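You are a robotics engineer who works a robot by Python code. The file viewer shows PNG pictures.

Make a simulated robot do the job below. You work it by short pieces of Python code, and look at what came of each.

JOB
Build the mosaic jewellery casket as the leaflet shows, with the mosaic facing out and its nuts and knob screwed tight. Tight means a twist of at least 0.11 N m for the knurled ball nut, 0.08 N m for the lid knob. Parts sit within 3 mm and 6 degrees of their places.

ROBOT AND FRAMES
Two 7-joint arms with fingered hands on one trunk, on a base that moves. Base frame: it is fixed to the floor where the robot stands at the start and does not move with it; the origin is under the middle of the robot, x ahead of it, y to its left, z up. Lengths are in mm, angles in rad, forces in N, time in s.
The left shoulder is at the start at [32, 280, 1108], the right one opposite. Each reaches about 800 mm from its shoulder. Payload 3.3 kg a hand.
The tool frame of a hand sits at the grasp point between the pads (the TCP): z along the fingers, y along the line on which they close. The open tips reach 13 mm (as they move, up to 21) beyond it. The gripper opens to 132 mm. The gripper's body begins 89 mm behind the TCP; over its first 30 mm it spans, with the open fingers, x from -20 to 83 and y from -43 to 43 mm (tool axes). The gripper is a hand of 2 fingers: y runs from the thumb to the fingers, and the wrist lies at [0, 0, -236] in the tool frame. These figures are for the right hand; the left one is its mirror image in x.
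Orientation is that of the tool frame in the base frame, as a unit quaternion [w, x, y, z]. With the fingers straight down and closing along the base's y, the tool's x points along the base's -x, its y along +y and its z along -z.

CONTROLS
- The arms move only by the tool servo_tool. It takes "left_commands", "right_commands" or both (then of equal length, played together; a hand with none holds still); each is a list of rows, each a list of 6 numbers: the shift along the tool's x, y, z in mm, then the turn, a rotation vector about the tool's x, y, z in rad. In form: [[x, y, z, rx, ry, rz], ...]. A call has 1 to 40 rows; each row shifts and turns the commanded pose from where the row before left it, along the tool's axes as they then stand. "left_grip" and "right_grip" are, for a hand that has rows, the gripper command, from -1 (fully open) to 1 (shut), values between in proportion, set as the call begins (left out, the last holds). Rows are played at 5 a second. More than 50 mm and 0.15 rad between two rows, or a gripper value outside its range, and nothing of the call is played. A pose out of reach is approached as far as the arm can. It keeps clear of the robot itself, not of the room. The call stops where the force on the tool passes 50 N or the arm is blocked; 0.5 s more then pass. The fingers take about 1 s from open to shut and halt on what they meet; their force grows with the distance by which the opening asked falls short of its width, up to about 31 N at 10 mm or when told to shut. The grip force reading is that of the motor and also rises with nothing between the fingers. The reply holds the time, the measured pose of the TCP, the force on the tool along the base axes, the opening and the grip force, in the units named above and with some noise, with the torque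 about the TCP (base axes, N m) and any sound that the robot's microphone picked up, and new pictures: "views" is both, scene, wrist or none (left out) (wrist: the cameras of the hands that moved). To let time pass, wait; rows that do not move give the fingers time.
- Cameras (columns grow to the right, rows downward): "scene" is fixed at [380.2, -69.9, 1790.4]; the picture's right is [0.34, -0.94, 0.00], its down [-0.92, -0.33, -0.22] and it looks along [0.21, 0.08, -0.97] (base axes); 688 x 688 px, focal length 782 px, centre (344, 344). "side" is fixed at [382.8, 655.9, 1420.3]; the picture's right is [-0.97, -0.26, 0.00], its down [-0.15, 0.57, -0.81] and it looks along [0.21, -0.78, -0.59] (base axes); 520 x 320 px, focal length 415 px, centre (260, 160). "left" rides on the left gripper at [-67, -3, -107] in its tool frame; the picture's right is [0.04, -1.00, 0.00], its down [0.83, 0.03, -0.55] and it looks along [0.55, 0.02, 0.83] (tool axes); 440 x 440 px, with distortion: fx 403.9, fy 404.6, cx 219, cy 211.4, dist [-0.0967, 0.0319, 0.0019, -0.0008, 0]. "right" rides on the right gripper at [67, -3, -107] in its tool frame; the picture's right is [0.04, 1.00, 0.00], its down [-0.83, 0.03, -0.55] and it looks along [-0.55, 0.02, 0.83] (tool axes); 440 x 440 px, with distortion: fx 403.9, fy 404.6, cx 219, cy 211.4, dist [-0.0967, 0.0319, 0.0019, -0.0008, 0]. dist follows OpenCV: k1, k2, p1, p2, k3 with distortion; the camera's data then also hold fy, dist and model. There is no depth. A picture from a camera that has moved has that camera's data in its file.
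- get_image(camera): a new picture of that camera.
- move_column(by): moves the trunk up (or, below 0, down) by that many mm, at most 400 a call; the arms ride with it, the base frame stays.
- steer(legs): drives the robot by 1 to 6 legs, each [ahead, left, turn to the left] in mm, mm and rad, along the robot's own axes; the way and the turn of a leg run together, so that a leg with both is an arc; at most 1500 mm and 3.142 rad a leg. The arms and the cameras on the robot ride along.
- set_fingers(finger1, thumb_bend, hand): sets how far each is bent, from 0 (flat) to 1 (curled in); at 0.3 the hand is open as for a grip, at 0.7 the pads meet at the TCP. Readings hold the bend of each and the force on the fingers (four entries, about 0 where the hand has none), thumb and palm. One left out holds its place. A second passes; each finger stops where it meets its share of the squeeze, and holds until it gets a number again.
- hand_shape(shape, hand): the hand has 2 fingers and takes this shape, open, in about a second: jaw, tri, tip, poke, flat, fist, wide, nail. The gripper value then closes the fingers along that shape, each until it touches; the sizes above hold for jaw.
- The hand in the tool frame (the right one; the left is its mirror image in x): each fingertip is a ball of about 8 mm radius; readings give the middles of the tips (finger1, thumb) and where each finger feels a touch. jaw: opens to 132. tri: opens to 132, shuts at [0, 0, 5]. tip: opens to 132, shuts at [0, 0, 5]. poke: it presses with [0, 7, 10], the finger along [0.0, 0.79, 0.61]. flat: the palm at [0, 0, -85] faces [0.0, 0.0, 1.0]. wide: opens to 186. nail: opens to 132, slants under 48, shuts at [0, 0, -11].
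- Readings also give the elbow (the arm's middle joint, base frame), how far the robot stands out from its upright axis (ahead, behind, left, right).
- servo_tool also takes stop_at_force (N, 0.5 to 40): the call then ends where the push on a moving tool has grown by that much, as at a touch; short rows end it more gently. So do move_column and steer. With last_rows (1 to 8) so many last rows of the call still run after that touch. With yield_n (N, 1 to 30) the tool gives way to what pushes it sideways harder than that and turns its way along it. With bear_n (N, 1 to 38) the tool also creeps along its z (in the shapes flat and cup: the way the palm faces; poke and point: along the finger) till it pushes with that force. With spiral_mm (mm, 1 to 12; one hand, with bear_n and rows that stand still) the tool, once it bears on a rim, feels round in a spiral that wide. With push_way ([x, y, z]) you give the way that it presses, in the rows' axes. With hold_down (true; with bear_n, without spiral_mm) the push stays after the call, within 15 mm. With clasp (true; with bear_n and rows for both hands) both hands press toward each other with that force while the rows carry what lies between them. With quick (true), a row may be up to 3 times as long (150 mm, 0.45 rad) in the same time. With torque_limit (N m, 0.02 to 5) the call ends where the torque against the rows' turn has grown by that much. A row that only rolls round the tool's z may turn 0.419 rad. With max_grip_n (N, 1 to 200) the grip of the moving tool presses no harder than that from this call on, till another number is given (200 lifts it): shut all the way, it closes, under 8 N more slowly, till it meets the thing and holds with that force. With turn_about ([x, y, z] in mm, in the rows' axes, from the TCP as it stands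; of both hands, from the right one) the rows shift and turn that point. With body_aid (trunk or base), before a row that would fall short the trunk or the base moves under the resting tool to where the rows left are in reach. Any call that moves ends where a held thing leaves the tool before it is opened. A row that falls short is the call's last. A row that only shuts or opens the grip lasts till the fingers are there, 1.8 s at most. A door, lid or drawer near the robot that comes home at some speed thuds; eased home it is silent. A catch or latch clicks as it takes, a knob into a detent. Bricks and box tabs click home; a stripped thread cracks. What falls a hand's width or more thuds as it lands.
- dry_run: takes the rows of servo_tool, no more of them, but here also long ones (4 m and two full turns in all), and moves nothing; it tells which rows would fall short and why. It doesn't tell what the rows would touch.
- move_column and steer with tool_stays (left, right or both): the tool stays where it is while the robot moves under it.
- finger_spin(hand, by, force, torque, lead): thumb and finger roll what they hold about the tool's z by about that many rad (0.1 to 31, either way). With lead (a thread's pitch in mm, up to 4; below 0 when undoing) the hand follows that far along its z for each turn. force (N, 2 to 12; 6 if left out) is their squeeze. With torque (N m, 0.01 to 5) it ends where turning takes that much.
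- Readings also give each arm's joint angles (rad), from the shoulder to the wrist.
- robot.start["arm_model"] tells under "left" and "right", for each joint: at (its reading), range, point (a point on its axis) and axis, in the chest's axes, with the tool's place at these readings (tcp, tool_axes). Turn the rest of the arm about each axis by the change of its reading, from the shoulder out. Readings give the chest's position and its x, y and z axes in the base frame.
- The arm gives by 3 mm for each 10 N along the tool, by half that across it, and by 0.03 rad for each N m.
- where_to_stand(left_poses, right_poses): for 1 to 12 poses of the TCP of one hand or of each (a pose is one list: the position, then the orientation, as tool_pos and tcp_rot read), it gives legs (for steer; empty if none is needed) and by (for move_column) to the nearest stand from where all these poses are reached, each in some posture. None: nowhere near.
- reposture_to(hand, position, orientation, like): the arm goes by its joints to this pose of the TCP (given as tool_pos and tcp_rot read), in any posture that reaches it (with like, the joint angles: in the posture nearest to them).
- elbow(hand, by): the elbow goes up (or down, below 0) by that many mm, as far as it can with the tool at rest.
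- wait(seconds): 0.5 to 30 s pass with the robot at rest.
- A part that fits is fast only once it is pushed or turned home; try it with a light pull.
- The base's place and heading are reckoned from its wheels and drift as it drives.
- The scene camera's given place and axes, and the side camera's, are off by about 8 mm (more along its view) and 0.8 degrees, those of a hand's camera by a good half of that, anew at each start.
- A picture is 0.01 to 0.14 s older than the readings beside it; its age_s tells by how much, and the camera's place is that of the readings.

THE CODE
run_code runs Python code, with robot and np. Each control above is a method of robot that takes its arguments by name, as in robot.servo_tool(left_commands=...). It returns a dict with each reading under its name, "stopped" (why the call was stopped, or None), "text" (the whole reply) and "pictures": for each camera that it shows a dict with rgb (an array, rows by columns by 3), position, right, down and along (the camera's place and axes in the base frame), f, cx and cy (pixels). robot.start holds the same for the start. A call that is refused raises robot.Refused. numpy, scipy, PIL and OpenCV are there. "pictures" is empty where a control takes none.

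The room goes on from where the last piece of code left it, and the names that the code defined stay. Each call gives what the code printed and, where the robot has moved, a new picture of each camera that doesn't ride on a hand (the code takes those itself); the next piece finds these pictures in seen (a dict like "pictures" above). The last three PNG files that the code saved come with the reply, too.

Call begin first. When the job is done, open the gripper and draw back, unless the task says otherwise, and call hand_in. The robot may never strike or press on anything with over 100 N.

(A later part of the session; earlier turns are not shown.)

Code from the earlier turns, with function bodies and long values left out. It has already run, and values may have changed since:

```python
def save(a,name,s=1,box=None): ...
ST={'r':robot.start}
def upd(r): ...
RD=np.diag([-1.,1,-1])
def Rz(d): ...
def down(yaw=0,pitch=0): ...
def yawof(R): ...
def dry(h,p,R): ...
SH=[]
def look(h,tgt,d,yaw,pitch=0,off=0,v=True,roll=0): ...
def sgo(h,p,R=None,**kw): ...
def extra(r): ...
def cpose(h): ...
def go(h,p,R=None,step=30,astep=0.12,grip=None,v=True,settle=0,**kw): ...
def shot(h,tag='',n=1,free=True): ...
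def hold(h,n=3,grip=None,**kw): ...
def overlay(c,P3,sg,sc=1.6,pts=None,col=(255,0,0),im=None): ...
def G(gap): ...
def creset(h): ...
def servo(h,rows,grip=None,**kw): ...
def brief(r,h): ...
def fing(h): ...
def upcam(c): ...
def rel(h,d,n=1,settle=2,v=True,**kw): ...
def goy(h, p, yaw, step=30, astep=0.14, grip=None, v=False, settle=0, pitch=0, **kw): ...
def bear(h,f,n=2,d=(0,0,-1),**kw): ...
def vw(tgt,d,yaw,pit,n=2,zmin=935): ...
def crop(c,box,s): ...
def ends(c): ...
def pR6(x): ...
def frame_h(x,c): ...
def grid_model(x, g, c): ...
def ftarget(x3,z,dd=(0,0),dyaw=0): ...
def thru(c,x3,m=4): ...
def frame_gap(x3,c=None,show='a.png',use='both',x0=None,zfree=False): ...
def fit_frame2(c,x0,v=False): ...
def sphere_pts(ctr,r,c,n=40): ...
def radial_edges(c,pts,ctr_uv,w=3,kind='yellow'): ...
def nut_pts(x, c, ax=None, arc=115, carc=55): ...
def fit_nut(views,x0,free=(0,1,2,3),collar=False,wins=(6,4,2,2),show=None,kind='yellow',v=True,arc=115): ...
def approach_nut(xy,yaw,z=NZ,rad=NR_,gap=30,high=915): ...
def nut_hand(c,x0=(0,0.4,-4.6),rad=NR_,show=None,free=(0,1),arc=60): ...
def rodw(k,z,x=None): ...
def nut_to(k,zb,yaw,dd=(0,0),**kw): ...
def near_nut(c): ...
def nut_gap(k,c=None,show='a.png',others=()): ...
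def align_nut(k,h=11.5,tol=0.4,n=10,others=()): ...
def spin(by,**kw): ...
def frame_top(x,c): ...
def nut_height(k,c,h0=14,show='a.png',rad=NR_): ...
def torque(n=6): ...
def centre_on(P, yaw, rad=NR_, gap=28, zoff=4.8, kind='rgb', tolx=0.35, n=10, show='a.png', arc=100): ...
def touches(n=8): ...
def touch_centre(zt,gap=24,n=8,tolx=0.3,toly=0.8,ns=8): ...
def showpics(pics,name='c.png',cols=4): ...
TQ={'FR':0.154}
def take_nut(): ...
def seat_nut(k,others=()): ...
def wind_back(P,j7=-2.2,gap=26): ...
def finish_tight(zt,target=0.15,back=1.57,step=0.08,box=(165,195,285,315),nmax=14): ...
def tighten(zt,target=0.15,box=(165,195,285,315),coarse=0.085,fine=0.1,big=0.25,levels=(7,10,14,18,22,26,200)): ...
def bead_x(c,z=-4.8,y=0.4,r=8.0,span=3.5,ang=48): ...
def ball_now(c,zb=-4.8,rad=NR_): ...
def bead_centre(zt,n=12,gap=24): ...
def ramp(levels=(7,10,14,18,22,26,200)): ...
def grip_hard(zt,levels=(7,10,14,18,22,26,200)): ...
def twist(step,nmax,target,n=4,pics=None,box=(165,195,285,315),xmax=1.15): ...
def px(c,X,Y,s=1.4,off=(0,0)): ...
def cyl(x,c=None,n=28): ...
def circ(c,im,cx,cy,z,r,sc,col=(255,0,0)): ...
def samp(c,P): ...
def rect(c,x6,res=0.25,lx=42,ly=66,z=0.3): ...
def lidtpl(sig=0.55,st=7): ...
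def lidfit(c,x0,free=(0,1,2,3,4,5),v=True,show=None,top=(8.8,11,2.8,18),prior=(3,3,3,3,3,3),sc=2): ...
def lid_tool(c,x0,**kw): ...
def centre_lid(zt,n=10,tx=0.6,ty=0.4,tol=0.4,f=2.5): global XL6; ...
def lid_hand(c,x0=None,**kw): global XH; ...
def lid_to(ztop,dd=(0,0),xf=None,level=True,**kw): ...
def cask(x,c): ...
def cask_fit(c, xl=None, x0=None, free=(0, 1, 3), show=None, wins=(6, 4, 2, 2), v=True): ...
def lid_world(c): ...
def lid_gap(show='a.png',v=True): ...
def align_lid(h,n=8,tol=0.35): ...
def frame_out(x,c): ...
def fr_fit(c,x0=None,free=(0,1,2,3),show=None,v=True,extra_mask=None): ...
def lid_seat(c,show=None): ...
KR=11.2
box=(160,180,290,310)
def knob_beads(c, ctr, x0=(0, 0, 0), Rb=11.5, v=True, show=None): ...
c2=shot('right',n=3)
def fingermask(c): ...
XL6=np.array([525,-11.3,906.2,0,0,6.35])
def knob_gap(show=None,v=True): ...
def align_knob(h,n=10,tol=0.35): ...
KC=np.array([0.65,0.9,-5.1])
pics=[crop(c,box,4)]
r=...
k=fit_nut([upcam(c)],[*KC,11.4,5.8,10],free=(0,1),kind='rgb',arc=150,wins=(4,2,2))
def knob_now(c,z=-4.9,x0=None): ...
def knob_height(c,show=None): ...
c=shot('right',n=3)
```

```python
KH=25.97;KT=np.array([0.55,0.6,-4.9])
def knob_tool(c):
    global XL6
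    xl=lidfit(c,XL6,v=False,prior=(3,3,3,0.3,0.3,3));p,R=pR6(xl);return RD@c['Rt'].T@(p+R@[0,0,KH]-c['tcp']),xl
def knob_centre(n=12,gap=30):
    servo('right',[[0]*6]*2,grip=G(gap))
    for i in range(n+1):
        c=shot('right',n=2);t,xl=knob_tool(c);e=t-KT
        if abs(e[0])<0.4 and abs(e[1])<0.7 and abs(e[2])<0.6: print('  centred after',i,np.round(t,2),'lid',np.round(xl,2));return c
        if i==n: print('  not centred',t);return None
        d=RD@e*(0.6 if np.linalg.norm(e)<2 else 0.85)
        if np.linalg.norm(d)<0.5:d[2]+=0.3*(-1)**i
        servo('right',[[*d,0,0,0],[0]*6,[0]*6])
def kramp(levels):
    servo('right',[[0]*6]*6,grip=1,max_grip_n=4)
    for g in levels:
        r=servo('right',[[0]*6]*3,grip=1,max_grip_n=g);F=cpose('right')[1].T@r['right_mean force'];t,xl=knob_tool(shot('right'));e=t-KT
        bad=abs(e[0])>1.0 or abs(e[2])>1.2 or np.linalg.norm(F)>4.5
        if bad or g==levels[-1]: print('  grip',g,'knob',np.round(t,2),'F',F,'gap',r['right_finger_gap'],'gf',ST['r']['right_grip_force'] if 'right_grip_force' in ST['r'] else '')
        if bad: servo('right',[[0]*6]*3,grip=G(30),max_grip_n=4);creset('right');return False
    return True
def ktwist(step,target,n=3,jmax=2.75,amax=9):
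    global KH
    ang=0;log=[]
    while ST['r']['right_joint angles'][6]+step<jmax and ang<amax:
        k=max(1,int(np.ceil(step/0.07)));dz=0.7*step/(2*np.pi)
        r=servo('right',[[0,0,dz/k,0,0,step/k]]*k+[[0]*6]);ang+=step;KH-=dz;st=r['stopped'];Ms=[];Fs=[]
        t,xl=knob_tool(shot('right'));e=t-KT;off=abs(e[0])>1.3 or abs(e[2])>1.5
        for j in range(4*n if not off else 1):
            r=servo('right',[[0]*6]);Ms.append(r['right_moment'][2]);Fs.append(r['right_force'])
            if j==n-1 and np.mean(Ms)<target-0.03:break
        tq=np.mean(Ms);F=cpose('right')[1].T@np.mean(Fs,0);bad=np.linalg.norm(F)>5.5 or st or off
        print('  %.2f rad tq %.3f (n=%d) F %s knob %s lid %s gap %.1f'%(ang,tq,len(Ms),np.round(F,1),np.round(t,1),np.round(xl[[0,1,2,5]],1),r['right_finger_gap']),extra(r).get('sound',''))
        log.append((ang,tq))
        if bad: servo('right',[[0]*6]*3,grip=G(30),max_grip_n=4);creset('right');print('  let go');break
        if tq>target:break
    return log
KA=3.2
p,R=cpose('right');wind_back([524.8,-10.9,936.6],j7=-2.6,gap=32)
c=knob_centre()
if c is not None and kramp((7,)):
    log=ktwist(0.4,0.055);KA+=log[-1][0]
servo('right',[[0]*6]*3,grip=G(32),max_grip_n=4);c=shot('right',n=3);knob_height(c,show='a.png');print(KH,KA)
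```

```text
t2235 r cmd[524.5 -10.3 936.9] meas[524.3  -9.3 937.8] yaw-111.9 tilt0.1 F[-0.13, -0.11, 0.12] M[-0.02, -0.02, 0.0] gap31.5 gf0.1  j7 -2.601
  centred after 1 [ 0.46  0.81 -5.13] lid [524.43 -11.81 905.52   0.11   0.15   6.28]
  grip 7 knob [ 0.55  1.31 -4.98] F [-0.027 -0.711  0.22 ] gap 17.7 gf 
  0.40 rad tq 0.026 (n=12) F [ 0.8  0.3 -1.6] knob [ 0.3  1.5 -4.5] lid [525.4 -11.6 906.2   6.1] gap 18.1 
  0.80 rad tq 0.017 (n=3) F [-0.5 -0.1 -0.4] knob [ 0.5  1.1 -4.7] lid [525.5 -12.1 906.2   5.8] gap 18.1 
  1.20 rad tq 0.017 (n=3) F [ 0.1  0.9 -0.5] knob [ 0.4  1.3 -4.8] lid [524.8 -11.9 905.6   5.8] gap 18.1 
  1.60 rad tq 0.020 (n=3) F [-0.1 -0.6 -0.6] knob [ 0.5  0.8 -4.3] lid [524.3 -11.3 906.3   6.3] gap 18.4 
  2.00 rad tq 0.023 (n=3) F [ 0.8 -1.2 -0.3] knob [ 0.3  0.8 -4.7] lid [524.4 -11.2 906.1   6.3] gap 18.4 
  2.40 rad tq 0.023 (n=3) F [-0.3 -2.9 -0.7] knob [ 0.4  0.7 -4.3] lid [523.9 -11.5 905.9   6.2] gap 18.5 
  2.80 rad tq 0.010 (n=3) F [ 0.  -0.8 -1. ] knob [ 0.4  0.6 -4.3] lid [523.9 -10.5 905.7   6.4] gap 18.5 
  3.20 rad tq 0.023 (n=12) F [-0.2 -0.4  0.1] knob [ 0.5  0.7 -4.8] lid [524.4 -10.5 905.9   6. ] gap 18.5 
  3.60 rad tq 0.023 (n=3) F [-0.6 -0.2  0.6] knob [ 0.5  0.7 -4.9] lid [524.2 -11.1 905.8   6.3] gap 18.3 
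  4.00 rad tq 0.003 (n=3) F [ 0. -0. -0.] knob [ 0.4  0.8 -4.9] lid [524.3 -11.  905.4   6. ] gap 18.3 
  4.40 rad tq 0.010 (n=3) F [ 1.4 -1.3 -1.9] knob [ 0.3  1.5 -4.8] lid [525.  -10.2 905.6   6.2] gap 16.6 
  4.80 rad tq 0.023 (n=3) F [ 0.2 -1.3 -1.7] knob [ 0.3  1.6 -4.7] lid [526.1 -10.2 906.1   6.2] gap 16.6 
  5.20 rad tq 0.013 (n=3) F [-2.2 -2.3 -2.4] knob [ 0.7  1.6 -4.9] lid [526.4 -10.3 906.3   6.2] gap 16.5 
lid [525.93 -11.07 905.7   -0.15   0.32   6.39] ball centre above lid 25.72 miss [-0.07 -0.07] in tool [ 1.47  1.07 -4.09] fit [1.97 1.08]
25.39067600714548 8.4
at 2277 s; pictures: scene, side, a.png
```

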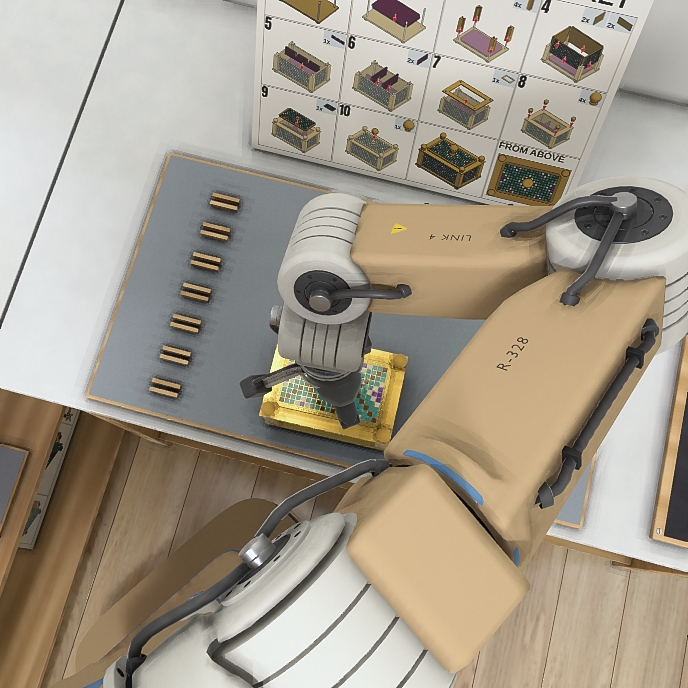

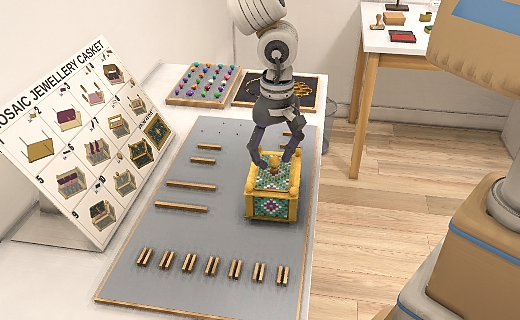

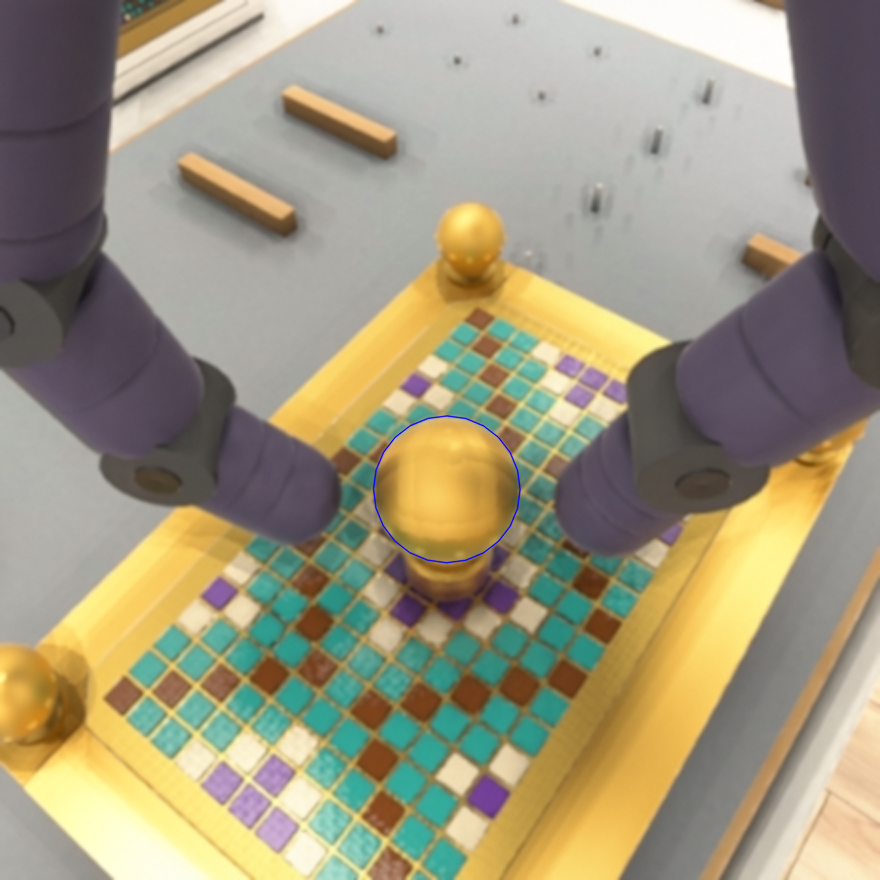

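```python
KH=25.5
for s in range(3):
    wind_back([524.8,-10.9,905.9+KH+4.9],j7=-2.6,gap=32)
    c=knob_centre()
    if c is None or not kramp((7,)):continue
    log=ktwist(0.4,0.055);KA+=log[-1][0]
    servo('right',[[0]*6]*3,grip=G(32),max_grip_n=4);c=shot('right',n=3);h,_=knob_height(c,show='a.png');print(KH,KA)
    if log[-1][1]>0.045:break
```

```text
t2281 r cmd[525.4 -11.  937.1] meas[525.8 -11.  937.4] yaw-112.8 tilt0.3 F[-0.23, -0.31, 0.12] M[-0.01, 0.02, 0.02] gap31.8 gf0.0  j7 -2.602
  centred after 2 [ 0.6   0.51 -4.83] lid [525.59 -10.74 905.64   0.06   0.13   6.28]
  grip 7 knob [ 0.49  0.64 -4.63] F [-0.151 -0.305 -0.12 ] gap 17.5 gf 
  0.40 rad tq 0.023 (n=3) F [ 1.   0.2 -0.8] knob [ 0.4  0.9 -4.4] lid [525.1 -11.4 906.1   5.7] gap 17.2 
  0.80 rad tq 0.013 (n=3) F [-1.5  0.6 -0.2] knob [ 0.6  1.  -4.5] lid [525.3 -12.2 905.9   5.4] gap 17.2 
  1.20 rad tq 0.018 (n=12) F [ 1.6 -0.1 -1.5] knob [ 0.4  0.8 -4.2] lid [524.8 -11.6 906.1   6. ] gap 17.6 
  1.60 rad tq 0.015 (n=12) F [ 0.3 -0.4  0.1] knob [ 0.5  0.8 -4.4] lid [524.4 -11.5 906.2   5.9] gap 17.6 
  2.00 rad tq 0.024 (n=12) F [-0.5  1.1 -1.6] knob [ 0.6  0.9 -4. ] lid [524.  -11.3 906.1   6. ] gap 17.8 
  2.40 rad tq 0.010 (n=3) F [ 1.2 -1.3 -1. ] knob [ 0.4  0.6 -4.1] lid [524.8 -10.5 905.7   6.3] gap 17.8 
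  2.80 rad tq 0.007 (n=3) F [-0.1 -0.4 -0.1] knob [ 0.5  0.7 -4.4] lid [524.9 -10.5 906.2   6. ] gap 17.8 
  3.20 rad tq -0.010 (n=3) F [-0.1 -0.1  0.5] knob [ 0.5  0.8 -4.6] lid [525.1 -10.4 905.9   6.2] gap 17.8 
  3.60 rad tq 0.003 (n=3) F [0.  0.3 0.2] knob [ 0.5  0.8 -4.6] lid [524.8 -10.5 905.7   5.8] gap 17.8 
  4.00 rad tq 0.023 (n=3) F [ 1.5  0.2 -0.3] knob [ 0.2  0.8 -4.5] lid [525.6  -9.8 906.5   6.3] gap 17.8 
  4.40 rad tq 0.008 (n=12) F [ 0.2 -0.2  0.1] knob [ 0.5  0.8 -4.7] lid [525.4 -11.1 905.4   5.6] gap 17.8 
  4.80 rad tq 0.017 (n=3) F [-0.  -0.3  0.4] knob [ 0.4  0.7 -4.7] lid [526.3 -10.1 905.5   6.2] gap 17.6 
  5.20 rad tq 0.020 (n=3) F [-0.9  0.7 -1.2] knob [ 0.3  0.9 -4.3] lid [526.4 -10.5 905.4   6.2] gap 17.9 
lid [526.34 -10.95 905.75  -0.09   0.29   6.25] ball centre above lid 25.28 miss [-0.06 -0.05] in tool [ 0.3   0.68 -3.44] fit [1.18 0.71]
24.92067600714548 13.600000000000001
t2334 r cmd[524.7 -10.9 936.8] meas[524.  -11.6 937.8] yaw-113.3 tilt0.1 F[-0.08, -0.16, 0.1] M[0.02, 0.0, 0.06] gap31.2 gf0.1  j7 -2.581
  centred after 8 [ 0.2   1.09 -4.45] lid [526.01 -11.32 906.     0.08   0.     6.27]
  grip 7 knob [ 0.35  1.07 -4.37] F [-0.581 -0.979 -0.099] gap 17.2 gf 
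  0.40 rad tq 0.021 (n=12) F [-1.2 -0.5 -0. ] knob [ 0.4  1.1 -4. ] lid [526.  -11.  905.8   6.4] gap 17.7 
  0.80 rad tq 0.023 (n=3) F [-1.9  0.3 -0.9] knob [ 0.6  1.  -3.8] lid [526.2 -11.7 906.    6.2] gap 17.4 
  1.20 rad tq 0.007 (n=3) F [-2.6  0.2 -0.1] knob [ 0.7  1.1 -4. ] lid [525.9 -11.5 906.6   6.3] gap 17.5 
  1.60 rad tq 0.017 (n=3) F [-0.4  0.1  0.1] knob [ 0.5  1.1 -4.2] lid [525.6 -10.9 906.1   5.9] gap 17.5 
  2.00 rad tq 0.028 (n=12) F [0.2 0.6 0.2] knob [ 0.5  1.1 -4.3] lid [525.3 -10.9 905.7   6.1] gap 17.5 
  2.40 rad tq 0.007 (n=3) F [-0.2  1.   0.3] knob [ 0.5  1.2 -4.3] lid [524.9 -10.4 905.9   6.3] gap 17.5 
  2.80 rad tq 0.013 (n=3) F [-0.1  0.3  0.3] knob [ 0.5  1.1 -4.4] lid [525.1 -10.1 905.8   6.1] gap 17.5 
  3.20 rad tq 0.017 (n=3) F [ 0.3  0.5 -0.2] knob [ 0.5  1.3 -4.3] lid [524.8  -9.8 905.8   6.2] gap 18.2 
  3.60 rad tq 0.020 (n=3) F [ 1.7 -0.1  0.1] knob [ 0.3  1.1 -4.4] lid [525.5  -9.7 906.1   6.2] gap 18.2 
  4.00 rad tq 0.020 (n=3) F [ 1.9  0.  -0.1] knob [ 0.2  1.1 -4.2] lid [525.8 -10.  905.    6.3] gap 18.3 
  4.40 rad tq -0.000 (n=3) F [ 1.9 -1.4 -0.1] knob [ 0.2  0.7 -4.4] lid [526.3  -9.3 906.3   6.2] gap 18.2 
  4.80 rad tq 0.013 (n=3) F [ 0.2 -0.7  0. ] knob [ 0.2  0.8 -4.3] lid [525.9  -9.9 906.1   6.1] gap 18.2 
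  5.20 rad tq 0.037 (n=12) F [ 0.5 -1.6 -0. ] knob [ 0.1  0.7 -4.4] lid [526.4 -10.3 906.2   6.2] gap 15.8 
lid [526.5  -10.48 905.69  -0.16   0.23   6.24] ball centre above lid 24.36 miss [-0.06 -0.05] in tool [-0.18  0.01 -5.12] fit [-0.31  0.01]
24.341352014290962 18.8
t2390 r cmd[524.8 -10.9 934.7] meas[524.3 -11.  934.2] yaw-113.4 tilt0.3 F[-0.21, -0.28, -0.07] M[0.02, -0.03, -0.01] gap32.0 gf0.2  j7 -2.597
  centred after 3 [ 0.91  0.58 -5.02] lid [526.54 -10.96 905.95  -0.02   0.05   6.34]
  grip 7 knob [ 0.79  0.59 -4.73] F [ 0.182 -0.385 -0.089] gap 19.1 gf 
  0.40 rad tq 0.040 (n=1) F [ 1.9  0.5 -0.1] knob [ 2.8  0.2 -5.1] lid [525.1 -12.2 905.5   5.7] gap 18.7 
  let go
lid [525.44 -12.27 905.5    0.06   0.08   5.74] ball centre above lid 24.66 miss [ 0.03 -0.03] in tool [ 2.49  0.45 -4.69] fit [2.63 0.45]
24.29678863022523 19.2
at 2400 s; pictures: scene, side, a.png
```

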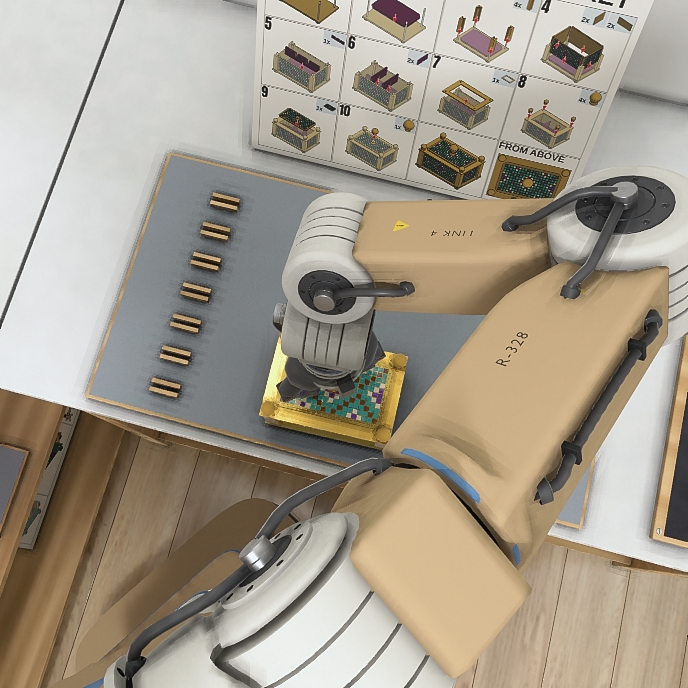

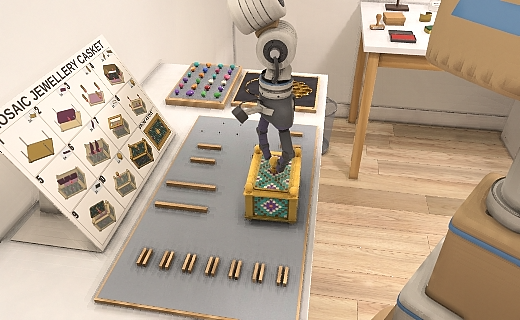

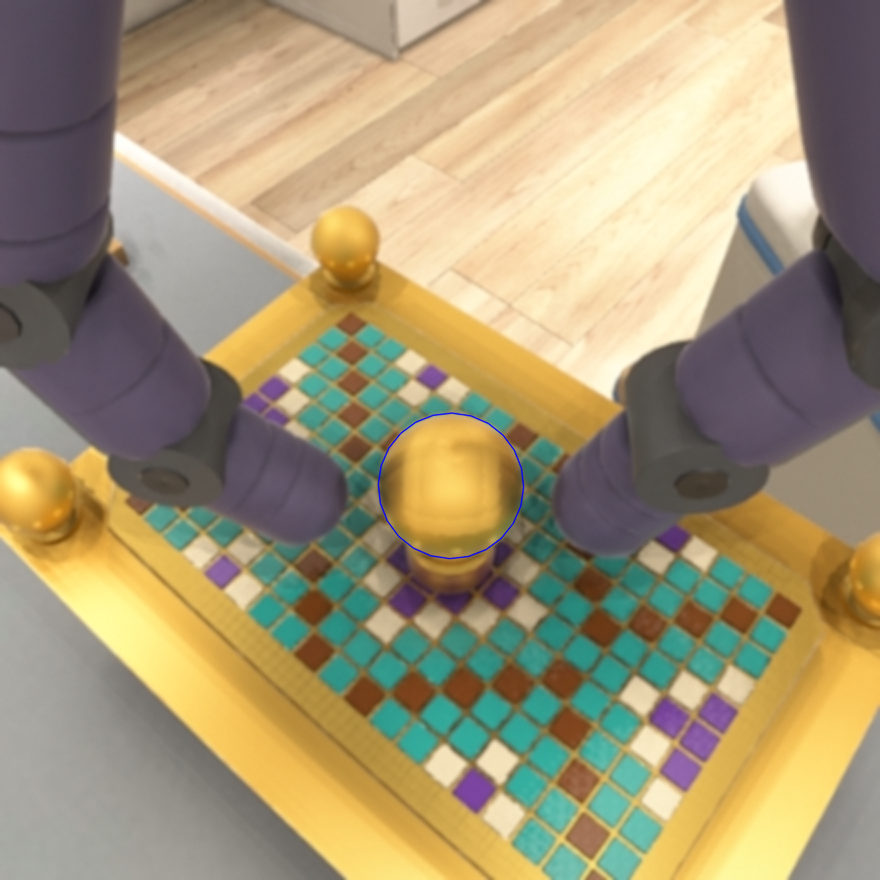

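```python
KH=24.45;KT=np.array([0.45,0.7,-4.9])
ok=False
for k in range(3):
    c=knob_centre()
    if c is not None and kramp((7,10,14,18,22,26,200)):ok=True;break
if ok:
    print(torque(8));log=ktwist(0.12,0.108,n=4,amax=2.0)
c=shot('right',n=2);save(crop(c,(0,0,440,440),2),'a.png');print(brief(ST['r'],'right'))
```

```text
centred after 1 [ 0.61  0.17 -4.35] lid [524.72 -11.42 905.27   0.11   0.12   5.71]
  grip 18 knob [ 0.56  0.4  -3.61] F [0.547 0.121 0.042] gap 18.0 gf 
  centred after 5 [ 0.73  1.27 -5.12] lid [524.88 -12.67 905.91   0.17   0.04   6.66]
  grip 200 knob [ 0.72  1.47 -4.13] F [ 0.309 -0.977 -0.014] gap 17.6 gf 
(array([ 0.004,  0.008, -0.062]), array([-0.706,  0.29 ,  0.157]))
  0.12 rad tq 0.093 (n=16) F [ 1.1  0.2 -0.2] knob [ 0.7  1.5 -3.9] lid [525.8 -12.  906.9   5.1] gap 17.6 
  0.24 rad tq 0.124 (n=16) F [ 2.1 -0.7 -0.4] knob [ 0.6  1.5 -3.9] lid [525.5 -11.8 906.9   5.5] gap 17.6 
t2431 r cmd[525.1 -11.2 935.3] meas[525.1 -10.  935.3] yaw-150.0 tilt0.4 F[1.9, 1.33, 0.29] M[-0.04, -0.03, 0.13] gap17.6 gf31.1
at 2431 s; pictures: scene, side, a.png
```

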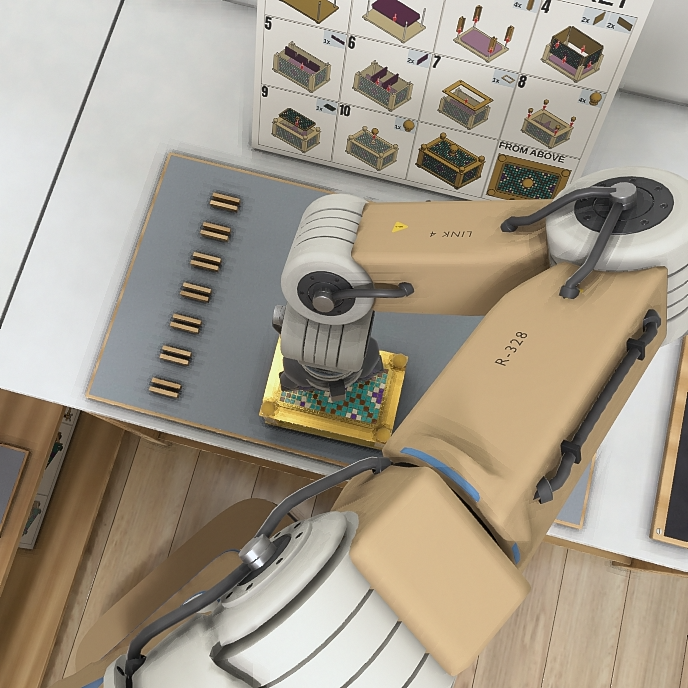

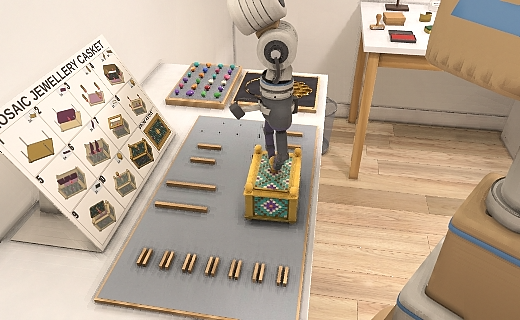

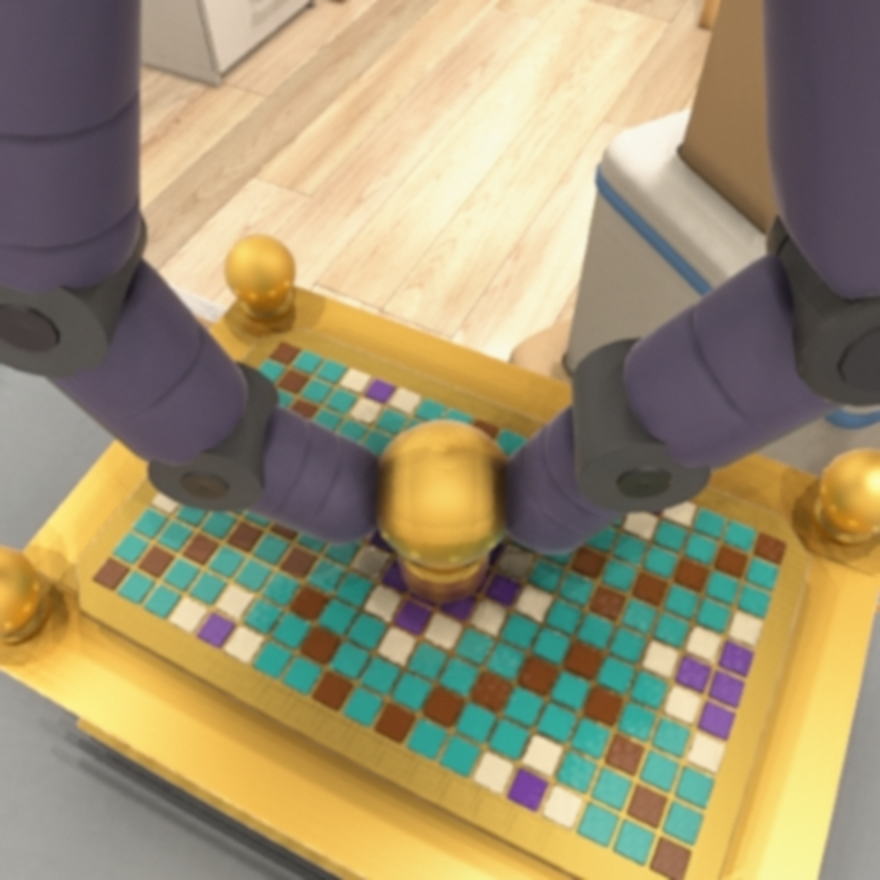

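```python
print(torque(16));upd(robot.wait(seconds=3));print(torque(16));fing('right')
c=shot('right',n=2);print(knob_tool(c));print(fr_fit(c))
print(knob_beads(upcam(c),knob_now(c)[:3])[:4])
```

```text
(array([-0.019, -0.03 ,  0.141]), array([ 1.944,  0.924, -0.031]))
(array([-0.013, -0.019,  0.118]), array([ 1.616,  0.834, -0.082]))
   tips [[-0.7, 17.2, 4.1], [0.2, -14.6, 4.5]] touch [[0.3, 11.9, 4.6], [0.0, -9.7, 4.6]] ff [28.2, 0.0, 0.1, 0.0, 28.1, 0.0]
(array([ 0.612,  1.518, -4.031]), array([525.767, -12.32 , 906.476,   0.217,  -0.272,   5.643]))
fit [525.722 -12.03  902.169   6.239] n [409] med res 0.13
[525.722 -12.03  902.169   6.239]
beads score 17.7 rx 1 ry -5 phase 10
(np.float32(17.730879), np.float64(1.0), np.float64(-5.0), np.float64(10.0))
at 2444 s; pictures: scene, side
```

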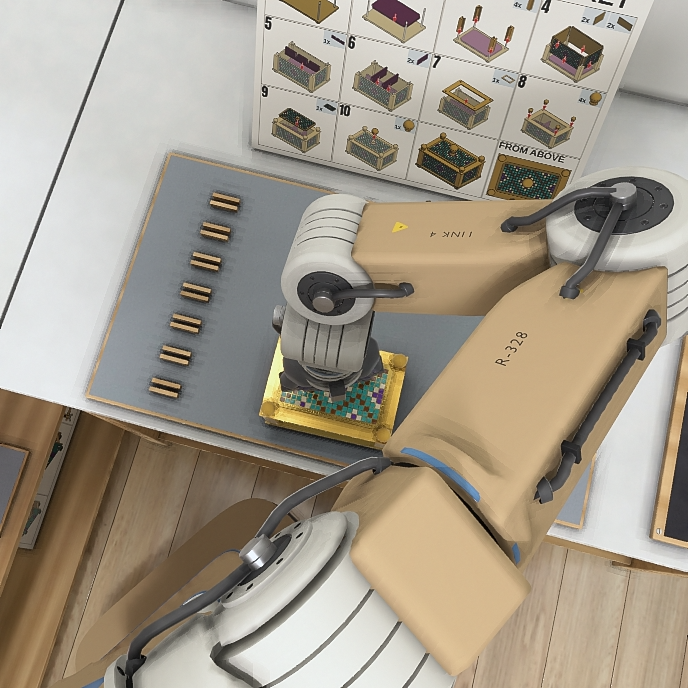

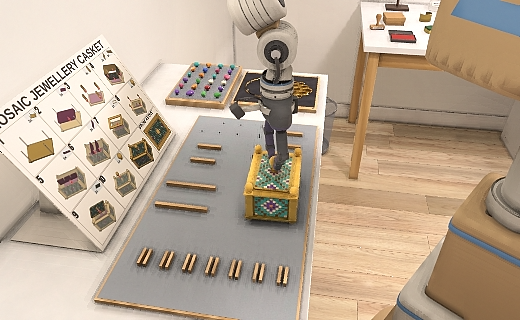

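```python
pics=[]
for cc in SH[-8:]:
    t,xl=knob_tool(cc);b=knob_beads(upcam(cc),t,v=False);hy=yawof(cc['Rt'])
    print(cc['i'],'hand yaw %.1f lid yaw %.1f bead phase in hand %.0f (score %.0f, lean %.0f %.0f) knob rel lid %.1f'%(hy,xl[5],b[3],b[0],b[1],b[2],(hy+b[3]-xl[5])%30),np.round(t,1))
    pics.append(crop(cc,(165,235,285,315),3.5))
showpics(pics,name='a.png')
```

```text
791 hand yaw -136.4 lid yaw 6.9 bead phase in hand 6 (score 18, lean 1 -2) knob rel lid 12.7 [ 0.7  1.4 -4.5]
792 hand yaw -136.5 lid yaw 6.9 bead phase in hand 7 (score 20, lean 1 -1) knob rel lid 13.7 [ 0.7  1.6 -4.3]
793 hand yaw -136.5 lid yaw 7.0 bead phase in hand 7 (score 19, lean 0 -2) knob rel lid 13.6 [ 0.7  1.5 -4.2]
794 hand yaw -136.7 lid yaw 7.0 bead phase in hand 8 (score 16, lean 0 -2) knob rel lid 14.3 [ 0.7  1.5 -4.2]
795 hand yaw -143.5 lid yaw 5.1 bead phase in hand 9 (score 21, lean 3 0) knob rel lid 10.4 [ 0.7  1.5 -4. ]
796 hand yaw -150.1 lid yaw 5.5 bead phase in hand 10 (score 20, lean -1 0) knob rel lid 4.4 [ 0.6  1.5 -3.9]
797 hand yaw -150.0 lid yaw 5.6 bead phase in hand 10 (score 19, lean -2 -2) knob rel lid 4.4 [ 0.6  1.5 -4. ]
798 hand yaw -150.0 lid yaw 5.6 bead phase in hand 10 (score 18, lean -3 -2) knob rel lid 4.3 [ 0.6  1.5 -4. ]
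at 2444 s; pictures: none, as the robot has not moved
```

```python
TQ['knob']=0.124
servo('right',[[0]*6]*3,grip=1,max_grip_n=10)
servo('right',[[0]*6]*4,grip=G(36),max_grip_n=4);creset('right')
print('zero',torque(16))
c=shot('right',n=3);lid_seat(c);knob_height(c)
r=rel('right',[0,0,35],5);KMASK=False
r=goy('right',[532,-45,995],96,step=15,grip=G(125),settle=3,v=True)
def lid_seat2(c):
    x=fr_fit(c,v=False);xl=lidfit(c,XL6,v=False,top=(13,37,2.8,18));print('frame',np.round(x,2),'lid rel',np.round(np.r_[Rz(x[3]).T@(xl[:3]-x[:3]),xl[3:5],xl[5]-x[3]],2));return x,xl
c=shot('right',n=3);lid_seat2(c);save(crop(c,(0,0,440,440),2.4),'a.png');print(r['right_joint angles'])
```

```text
zero (array([ 0.004, -0.001, -0.004]), array([ 0.06 , -0.039, -0.109]))
frame [525.44 -11.84 901.41   6.15] lid rel [-0.38 -0.01  4.03  0.2   0.   -0.18]
lid [525.06 -11.89 905.44   0.19   0.     5.97] ball centre above lid 24.46 miss [-0.04  0.06] in tool [ 0.34  1.06 -4.67] fit [0.47 1.07]
t2453 r cmd[525.2 -11.5 969.7] meas[525.5 -12.1 969.9] yaw-150.2 tilt0.4 F[-0.05, 0.06, 0.06] M[0.0, 0.01, -0.02] gap35.6 gf0.0 
t2457 r cmd[531.5 -45.  995.3] meas[530.4 -45.1 996. ] yaw95.8 tilt0.0 F[-0.29, -0.02, 0.05] M[0.01, -0.01, 0.0] gap125.0 gf0.1 
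frame [525.21 -11.27 901.84   6.21] lid rel [-0.5  -0.35  3.77  0.08 -0.16 -0.23]
[0.271, 1.613, -0.82, 2.395, -1.145, -0.368, 0.11]
at 2457 s; pictures: scene, side, a.png
```

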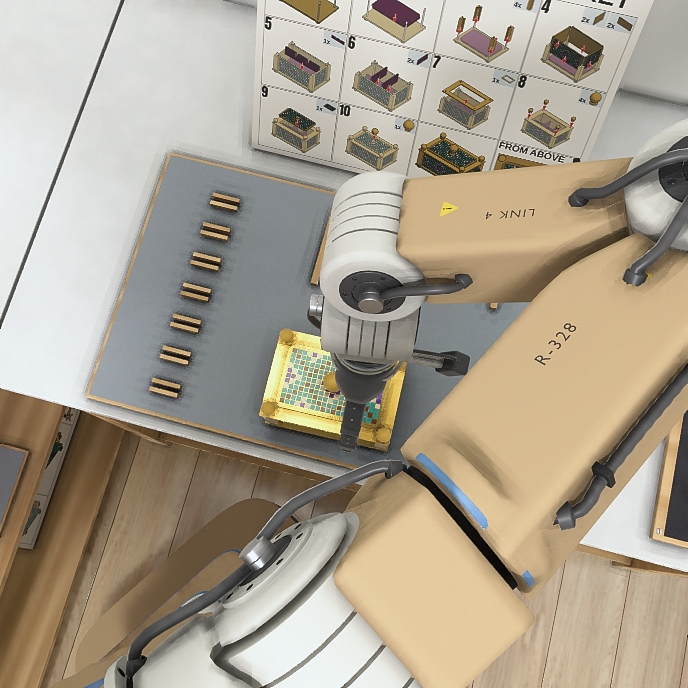

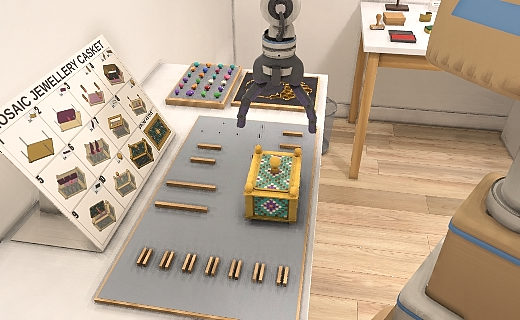

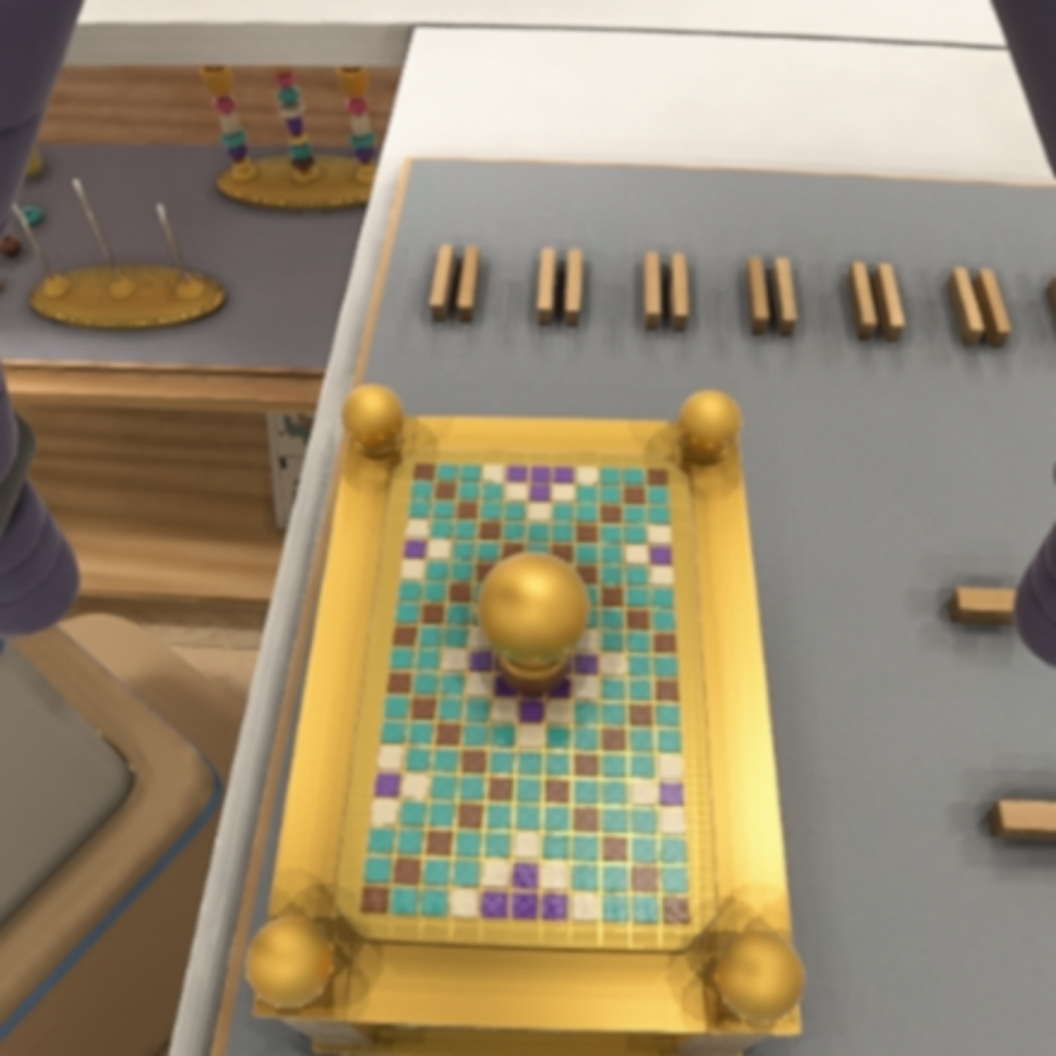

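```python
go('right',[535,-120,985],step=20,v=False)
FV=[]
c=vw([530,-45,908],115,96,42,n=4,zmin=925)
if c is not None: FV.append(c);save(crop(c,(70,110,370,370),4.5),'a.png')
print(ST['r']['right_joint angles'])
r=goy('right',[620,-130,1000],140,step=25,v=True)
p,R=look('right',[560,-8,885],110,186,25);print(p,dry('right',p,R)[:250])
```

```text
[0.047, 1.4, -2.37, 1.367, 1.415, 0.291, -0.37]
t2462 r cmd[ 620.3 -130.1 1000.3] meas[ 621.4 -130.4 1001.4] yaw140.1 tilt0.3 F[-0.1, -0.4, 0.2] M[-0.03, 0.03, 0.02] gap125.0 gf0.0 
[674.934   4.08  952.482] every row is in reach
right fingertips at the last pose, as now bent (base frame): [[678.0, -65.0, 947.0], [663.0, 76.0, 947.0]]
at 2462 s; pictures: scene, side, a.png
```

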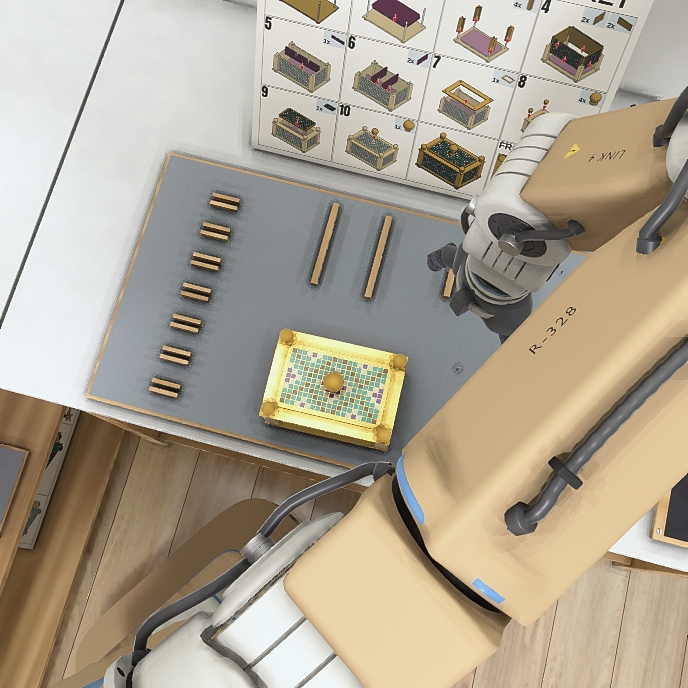

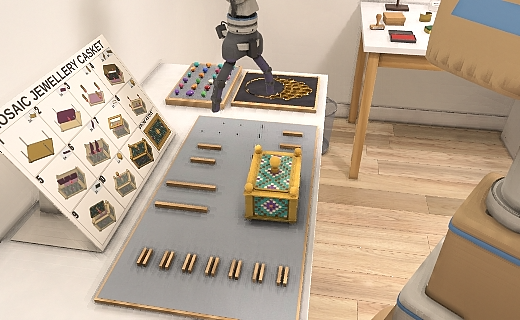

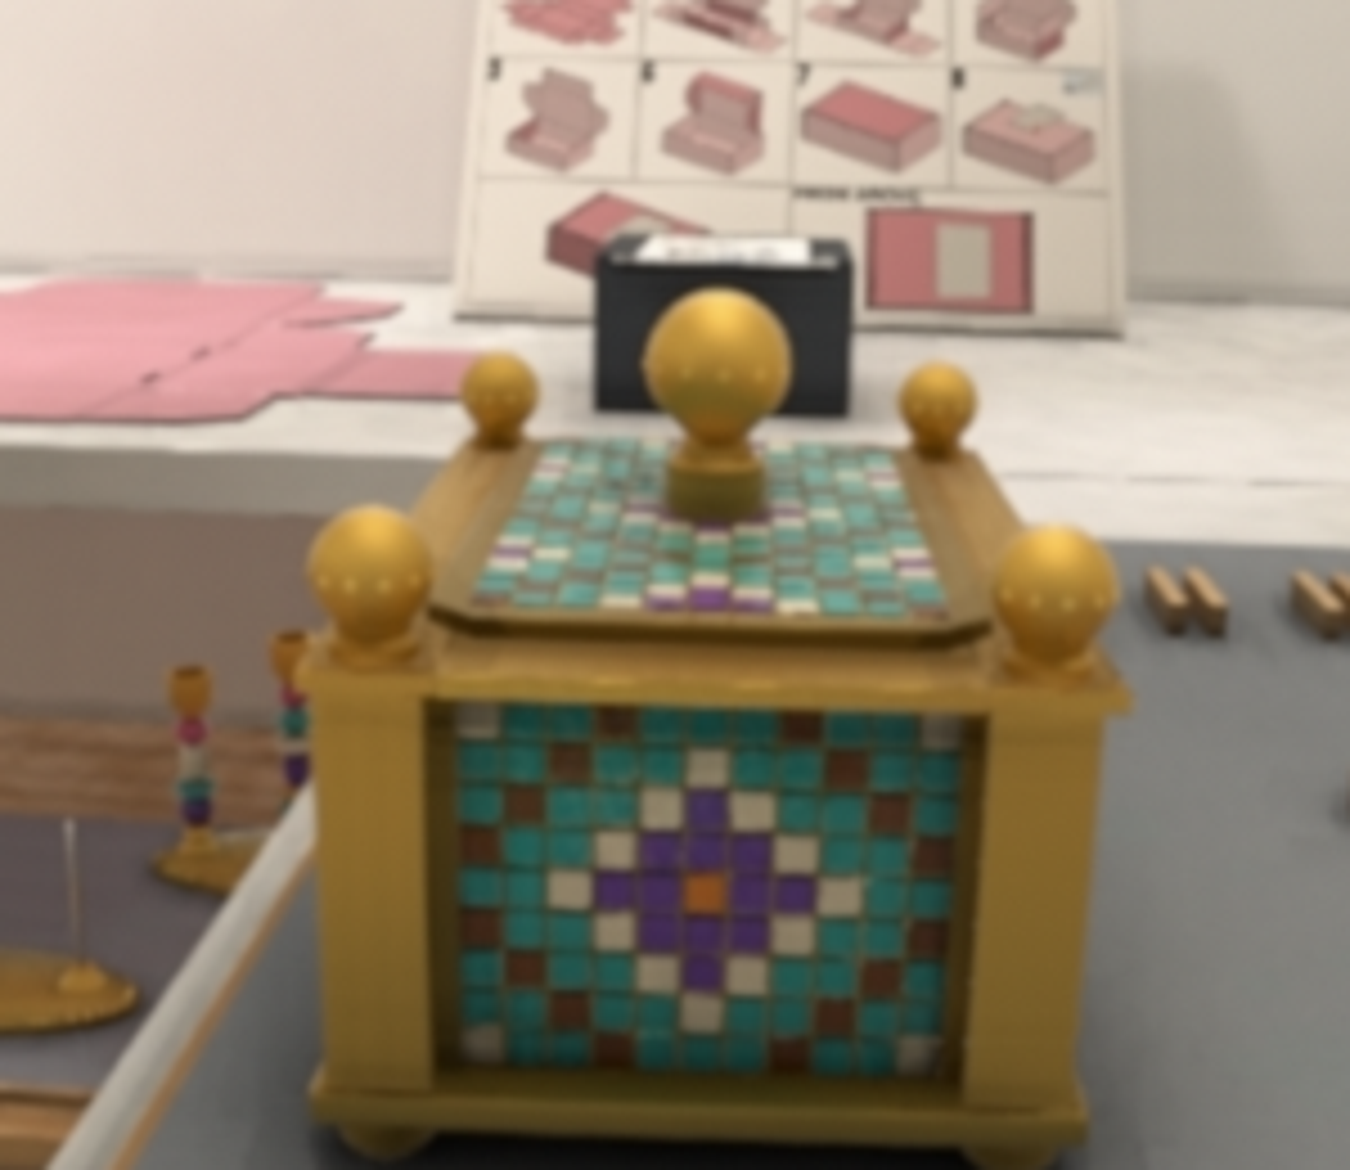

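```python
c=vw([560,-8,885],110,186,25,n=4,zmin=925)
if c is not None: FV.append(c);save(crop(c,(0,40,440,380),3),'a.png')
r=goy('right',[620,-150,1020],140,step=25,v=True)
print(dry('right',[520,-430,1080],down(95))[:200])
r=sgo('right',[520,-430,1080],down(95),step=30,grip=-1,settle=3)
print(ST['r']['right_joint angles'],ST['r']['left_tool_pos'] if 'left_tool_pos' in ST['r'] else '',TQ)
```

```text
t2467 r cmd[ 619.9 -149.8 1020.2] meas[ 619.2 -148.7 1021.1] yaw139.7 tilt0.2 F[-0.3, -0.2, 0.1] M[0.0, 0.02, 0.0] gap125.0 gf0.0 
every row is in reach
right fingertips at the last pose, as now bent (base frame): [[450.0, -439.0, 1073.0], [592.0, -426.0, 1074.0]]
t2470 r cmd[ 519.6 -429.6 1080.2] meas[ 517.5 -427.1 1081.2] yaw94.9 tilt0.3 F[-0.12, -0.11, 0.08] M[-0.06, -0.02, 0.01] gap131.1 gf0.0 
[0.733, 2.531, -2.232, 1.81, -0.29, 0.426, -1.265] [100.5, 459.9, 1403.8] {'FR': 0.154, 'NL': 0.153, 'FL': 0.154, 'NR': 0.158, 'knob': 0.124}
at 2470 s; pictures: scene, side, a.png
```

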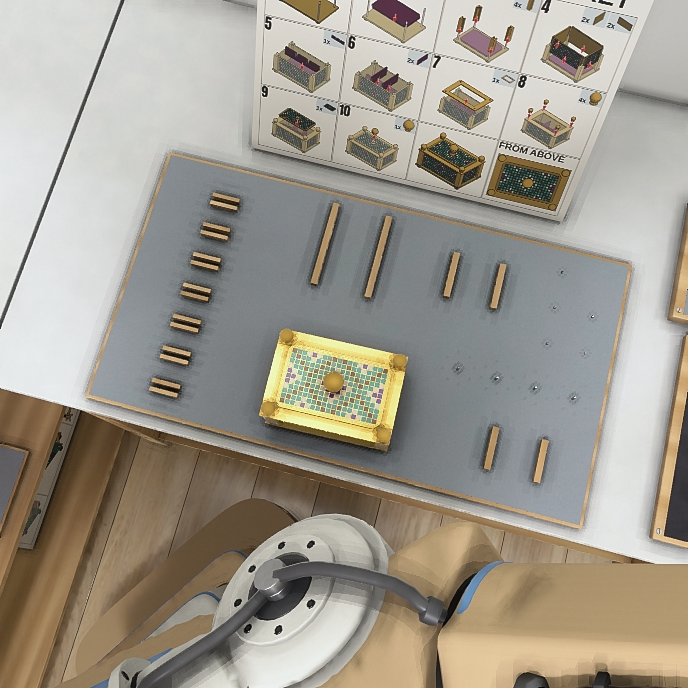

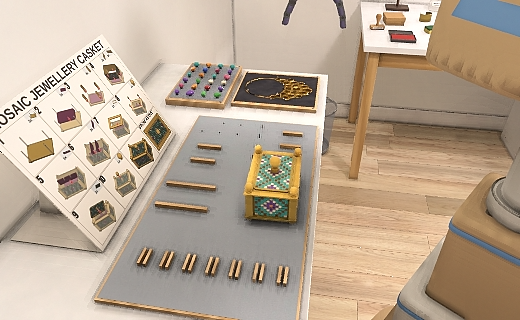

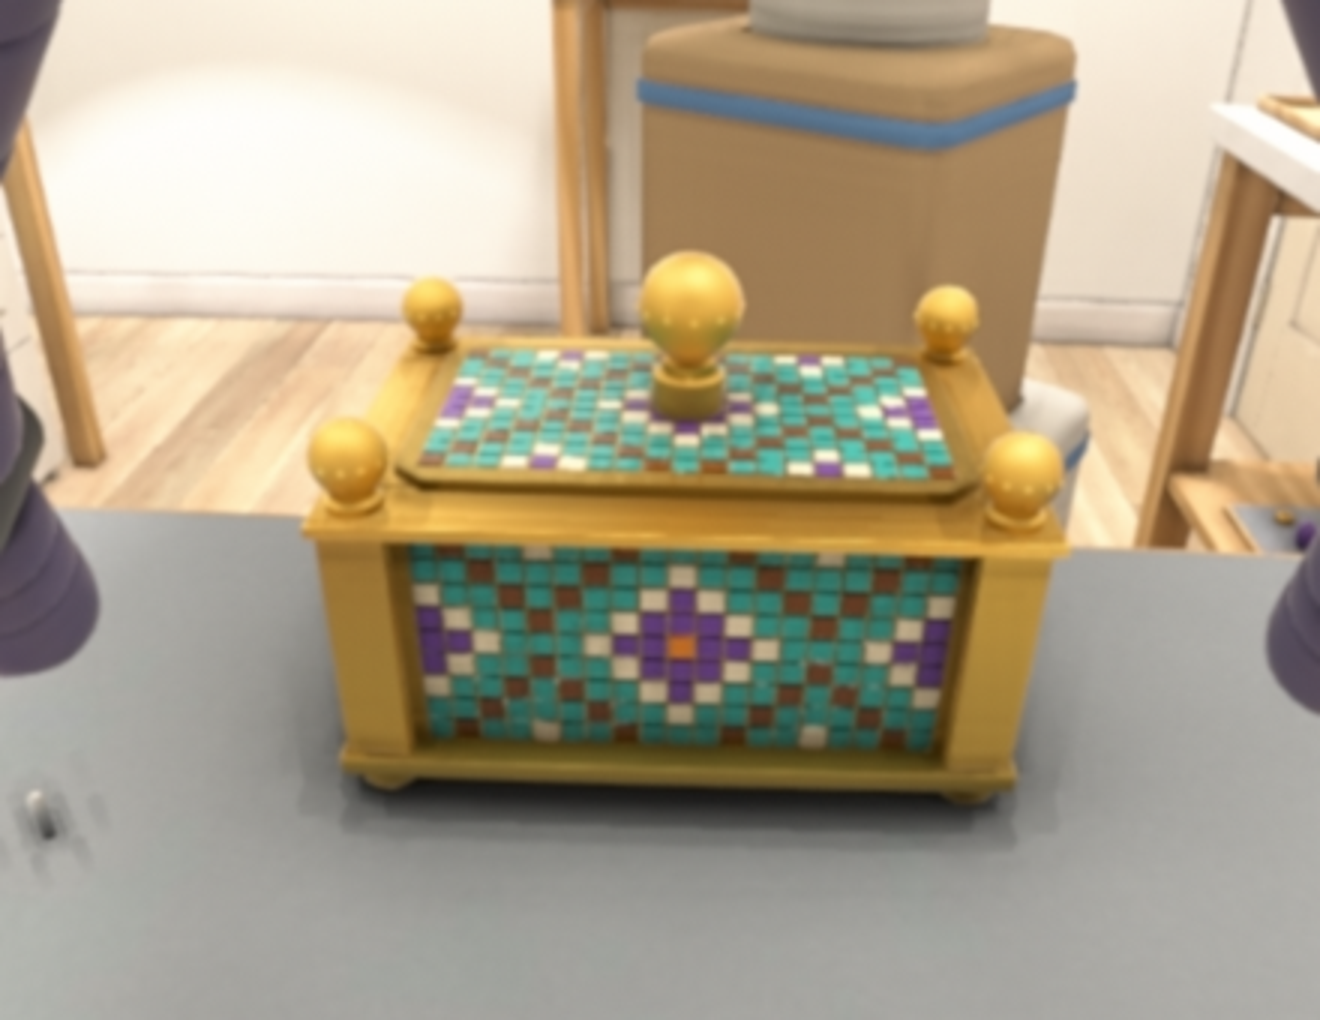

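```python
s0=robot.start['pictures'];n1=robot.get_image(camera='scene')['pictures']['scene']['rgb'];n2=robot.get_image(camera='side')['pictures']['side']['rgb']
save(np.hstack([s0['scene']['rgb'],n1]),'a.png',1.3);save(np.hstack([s0['side']['rgb'],n2]),'b.png',1.7)
```

```text
at 2470 s; pictures: a.png, b.png
```

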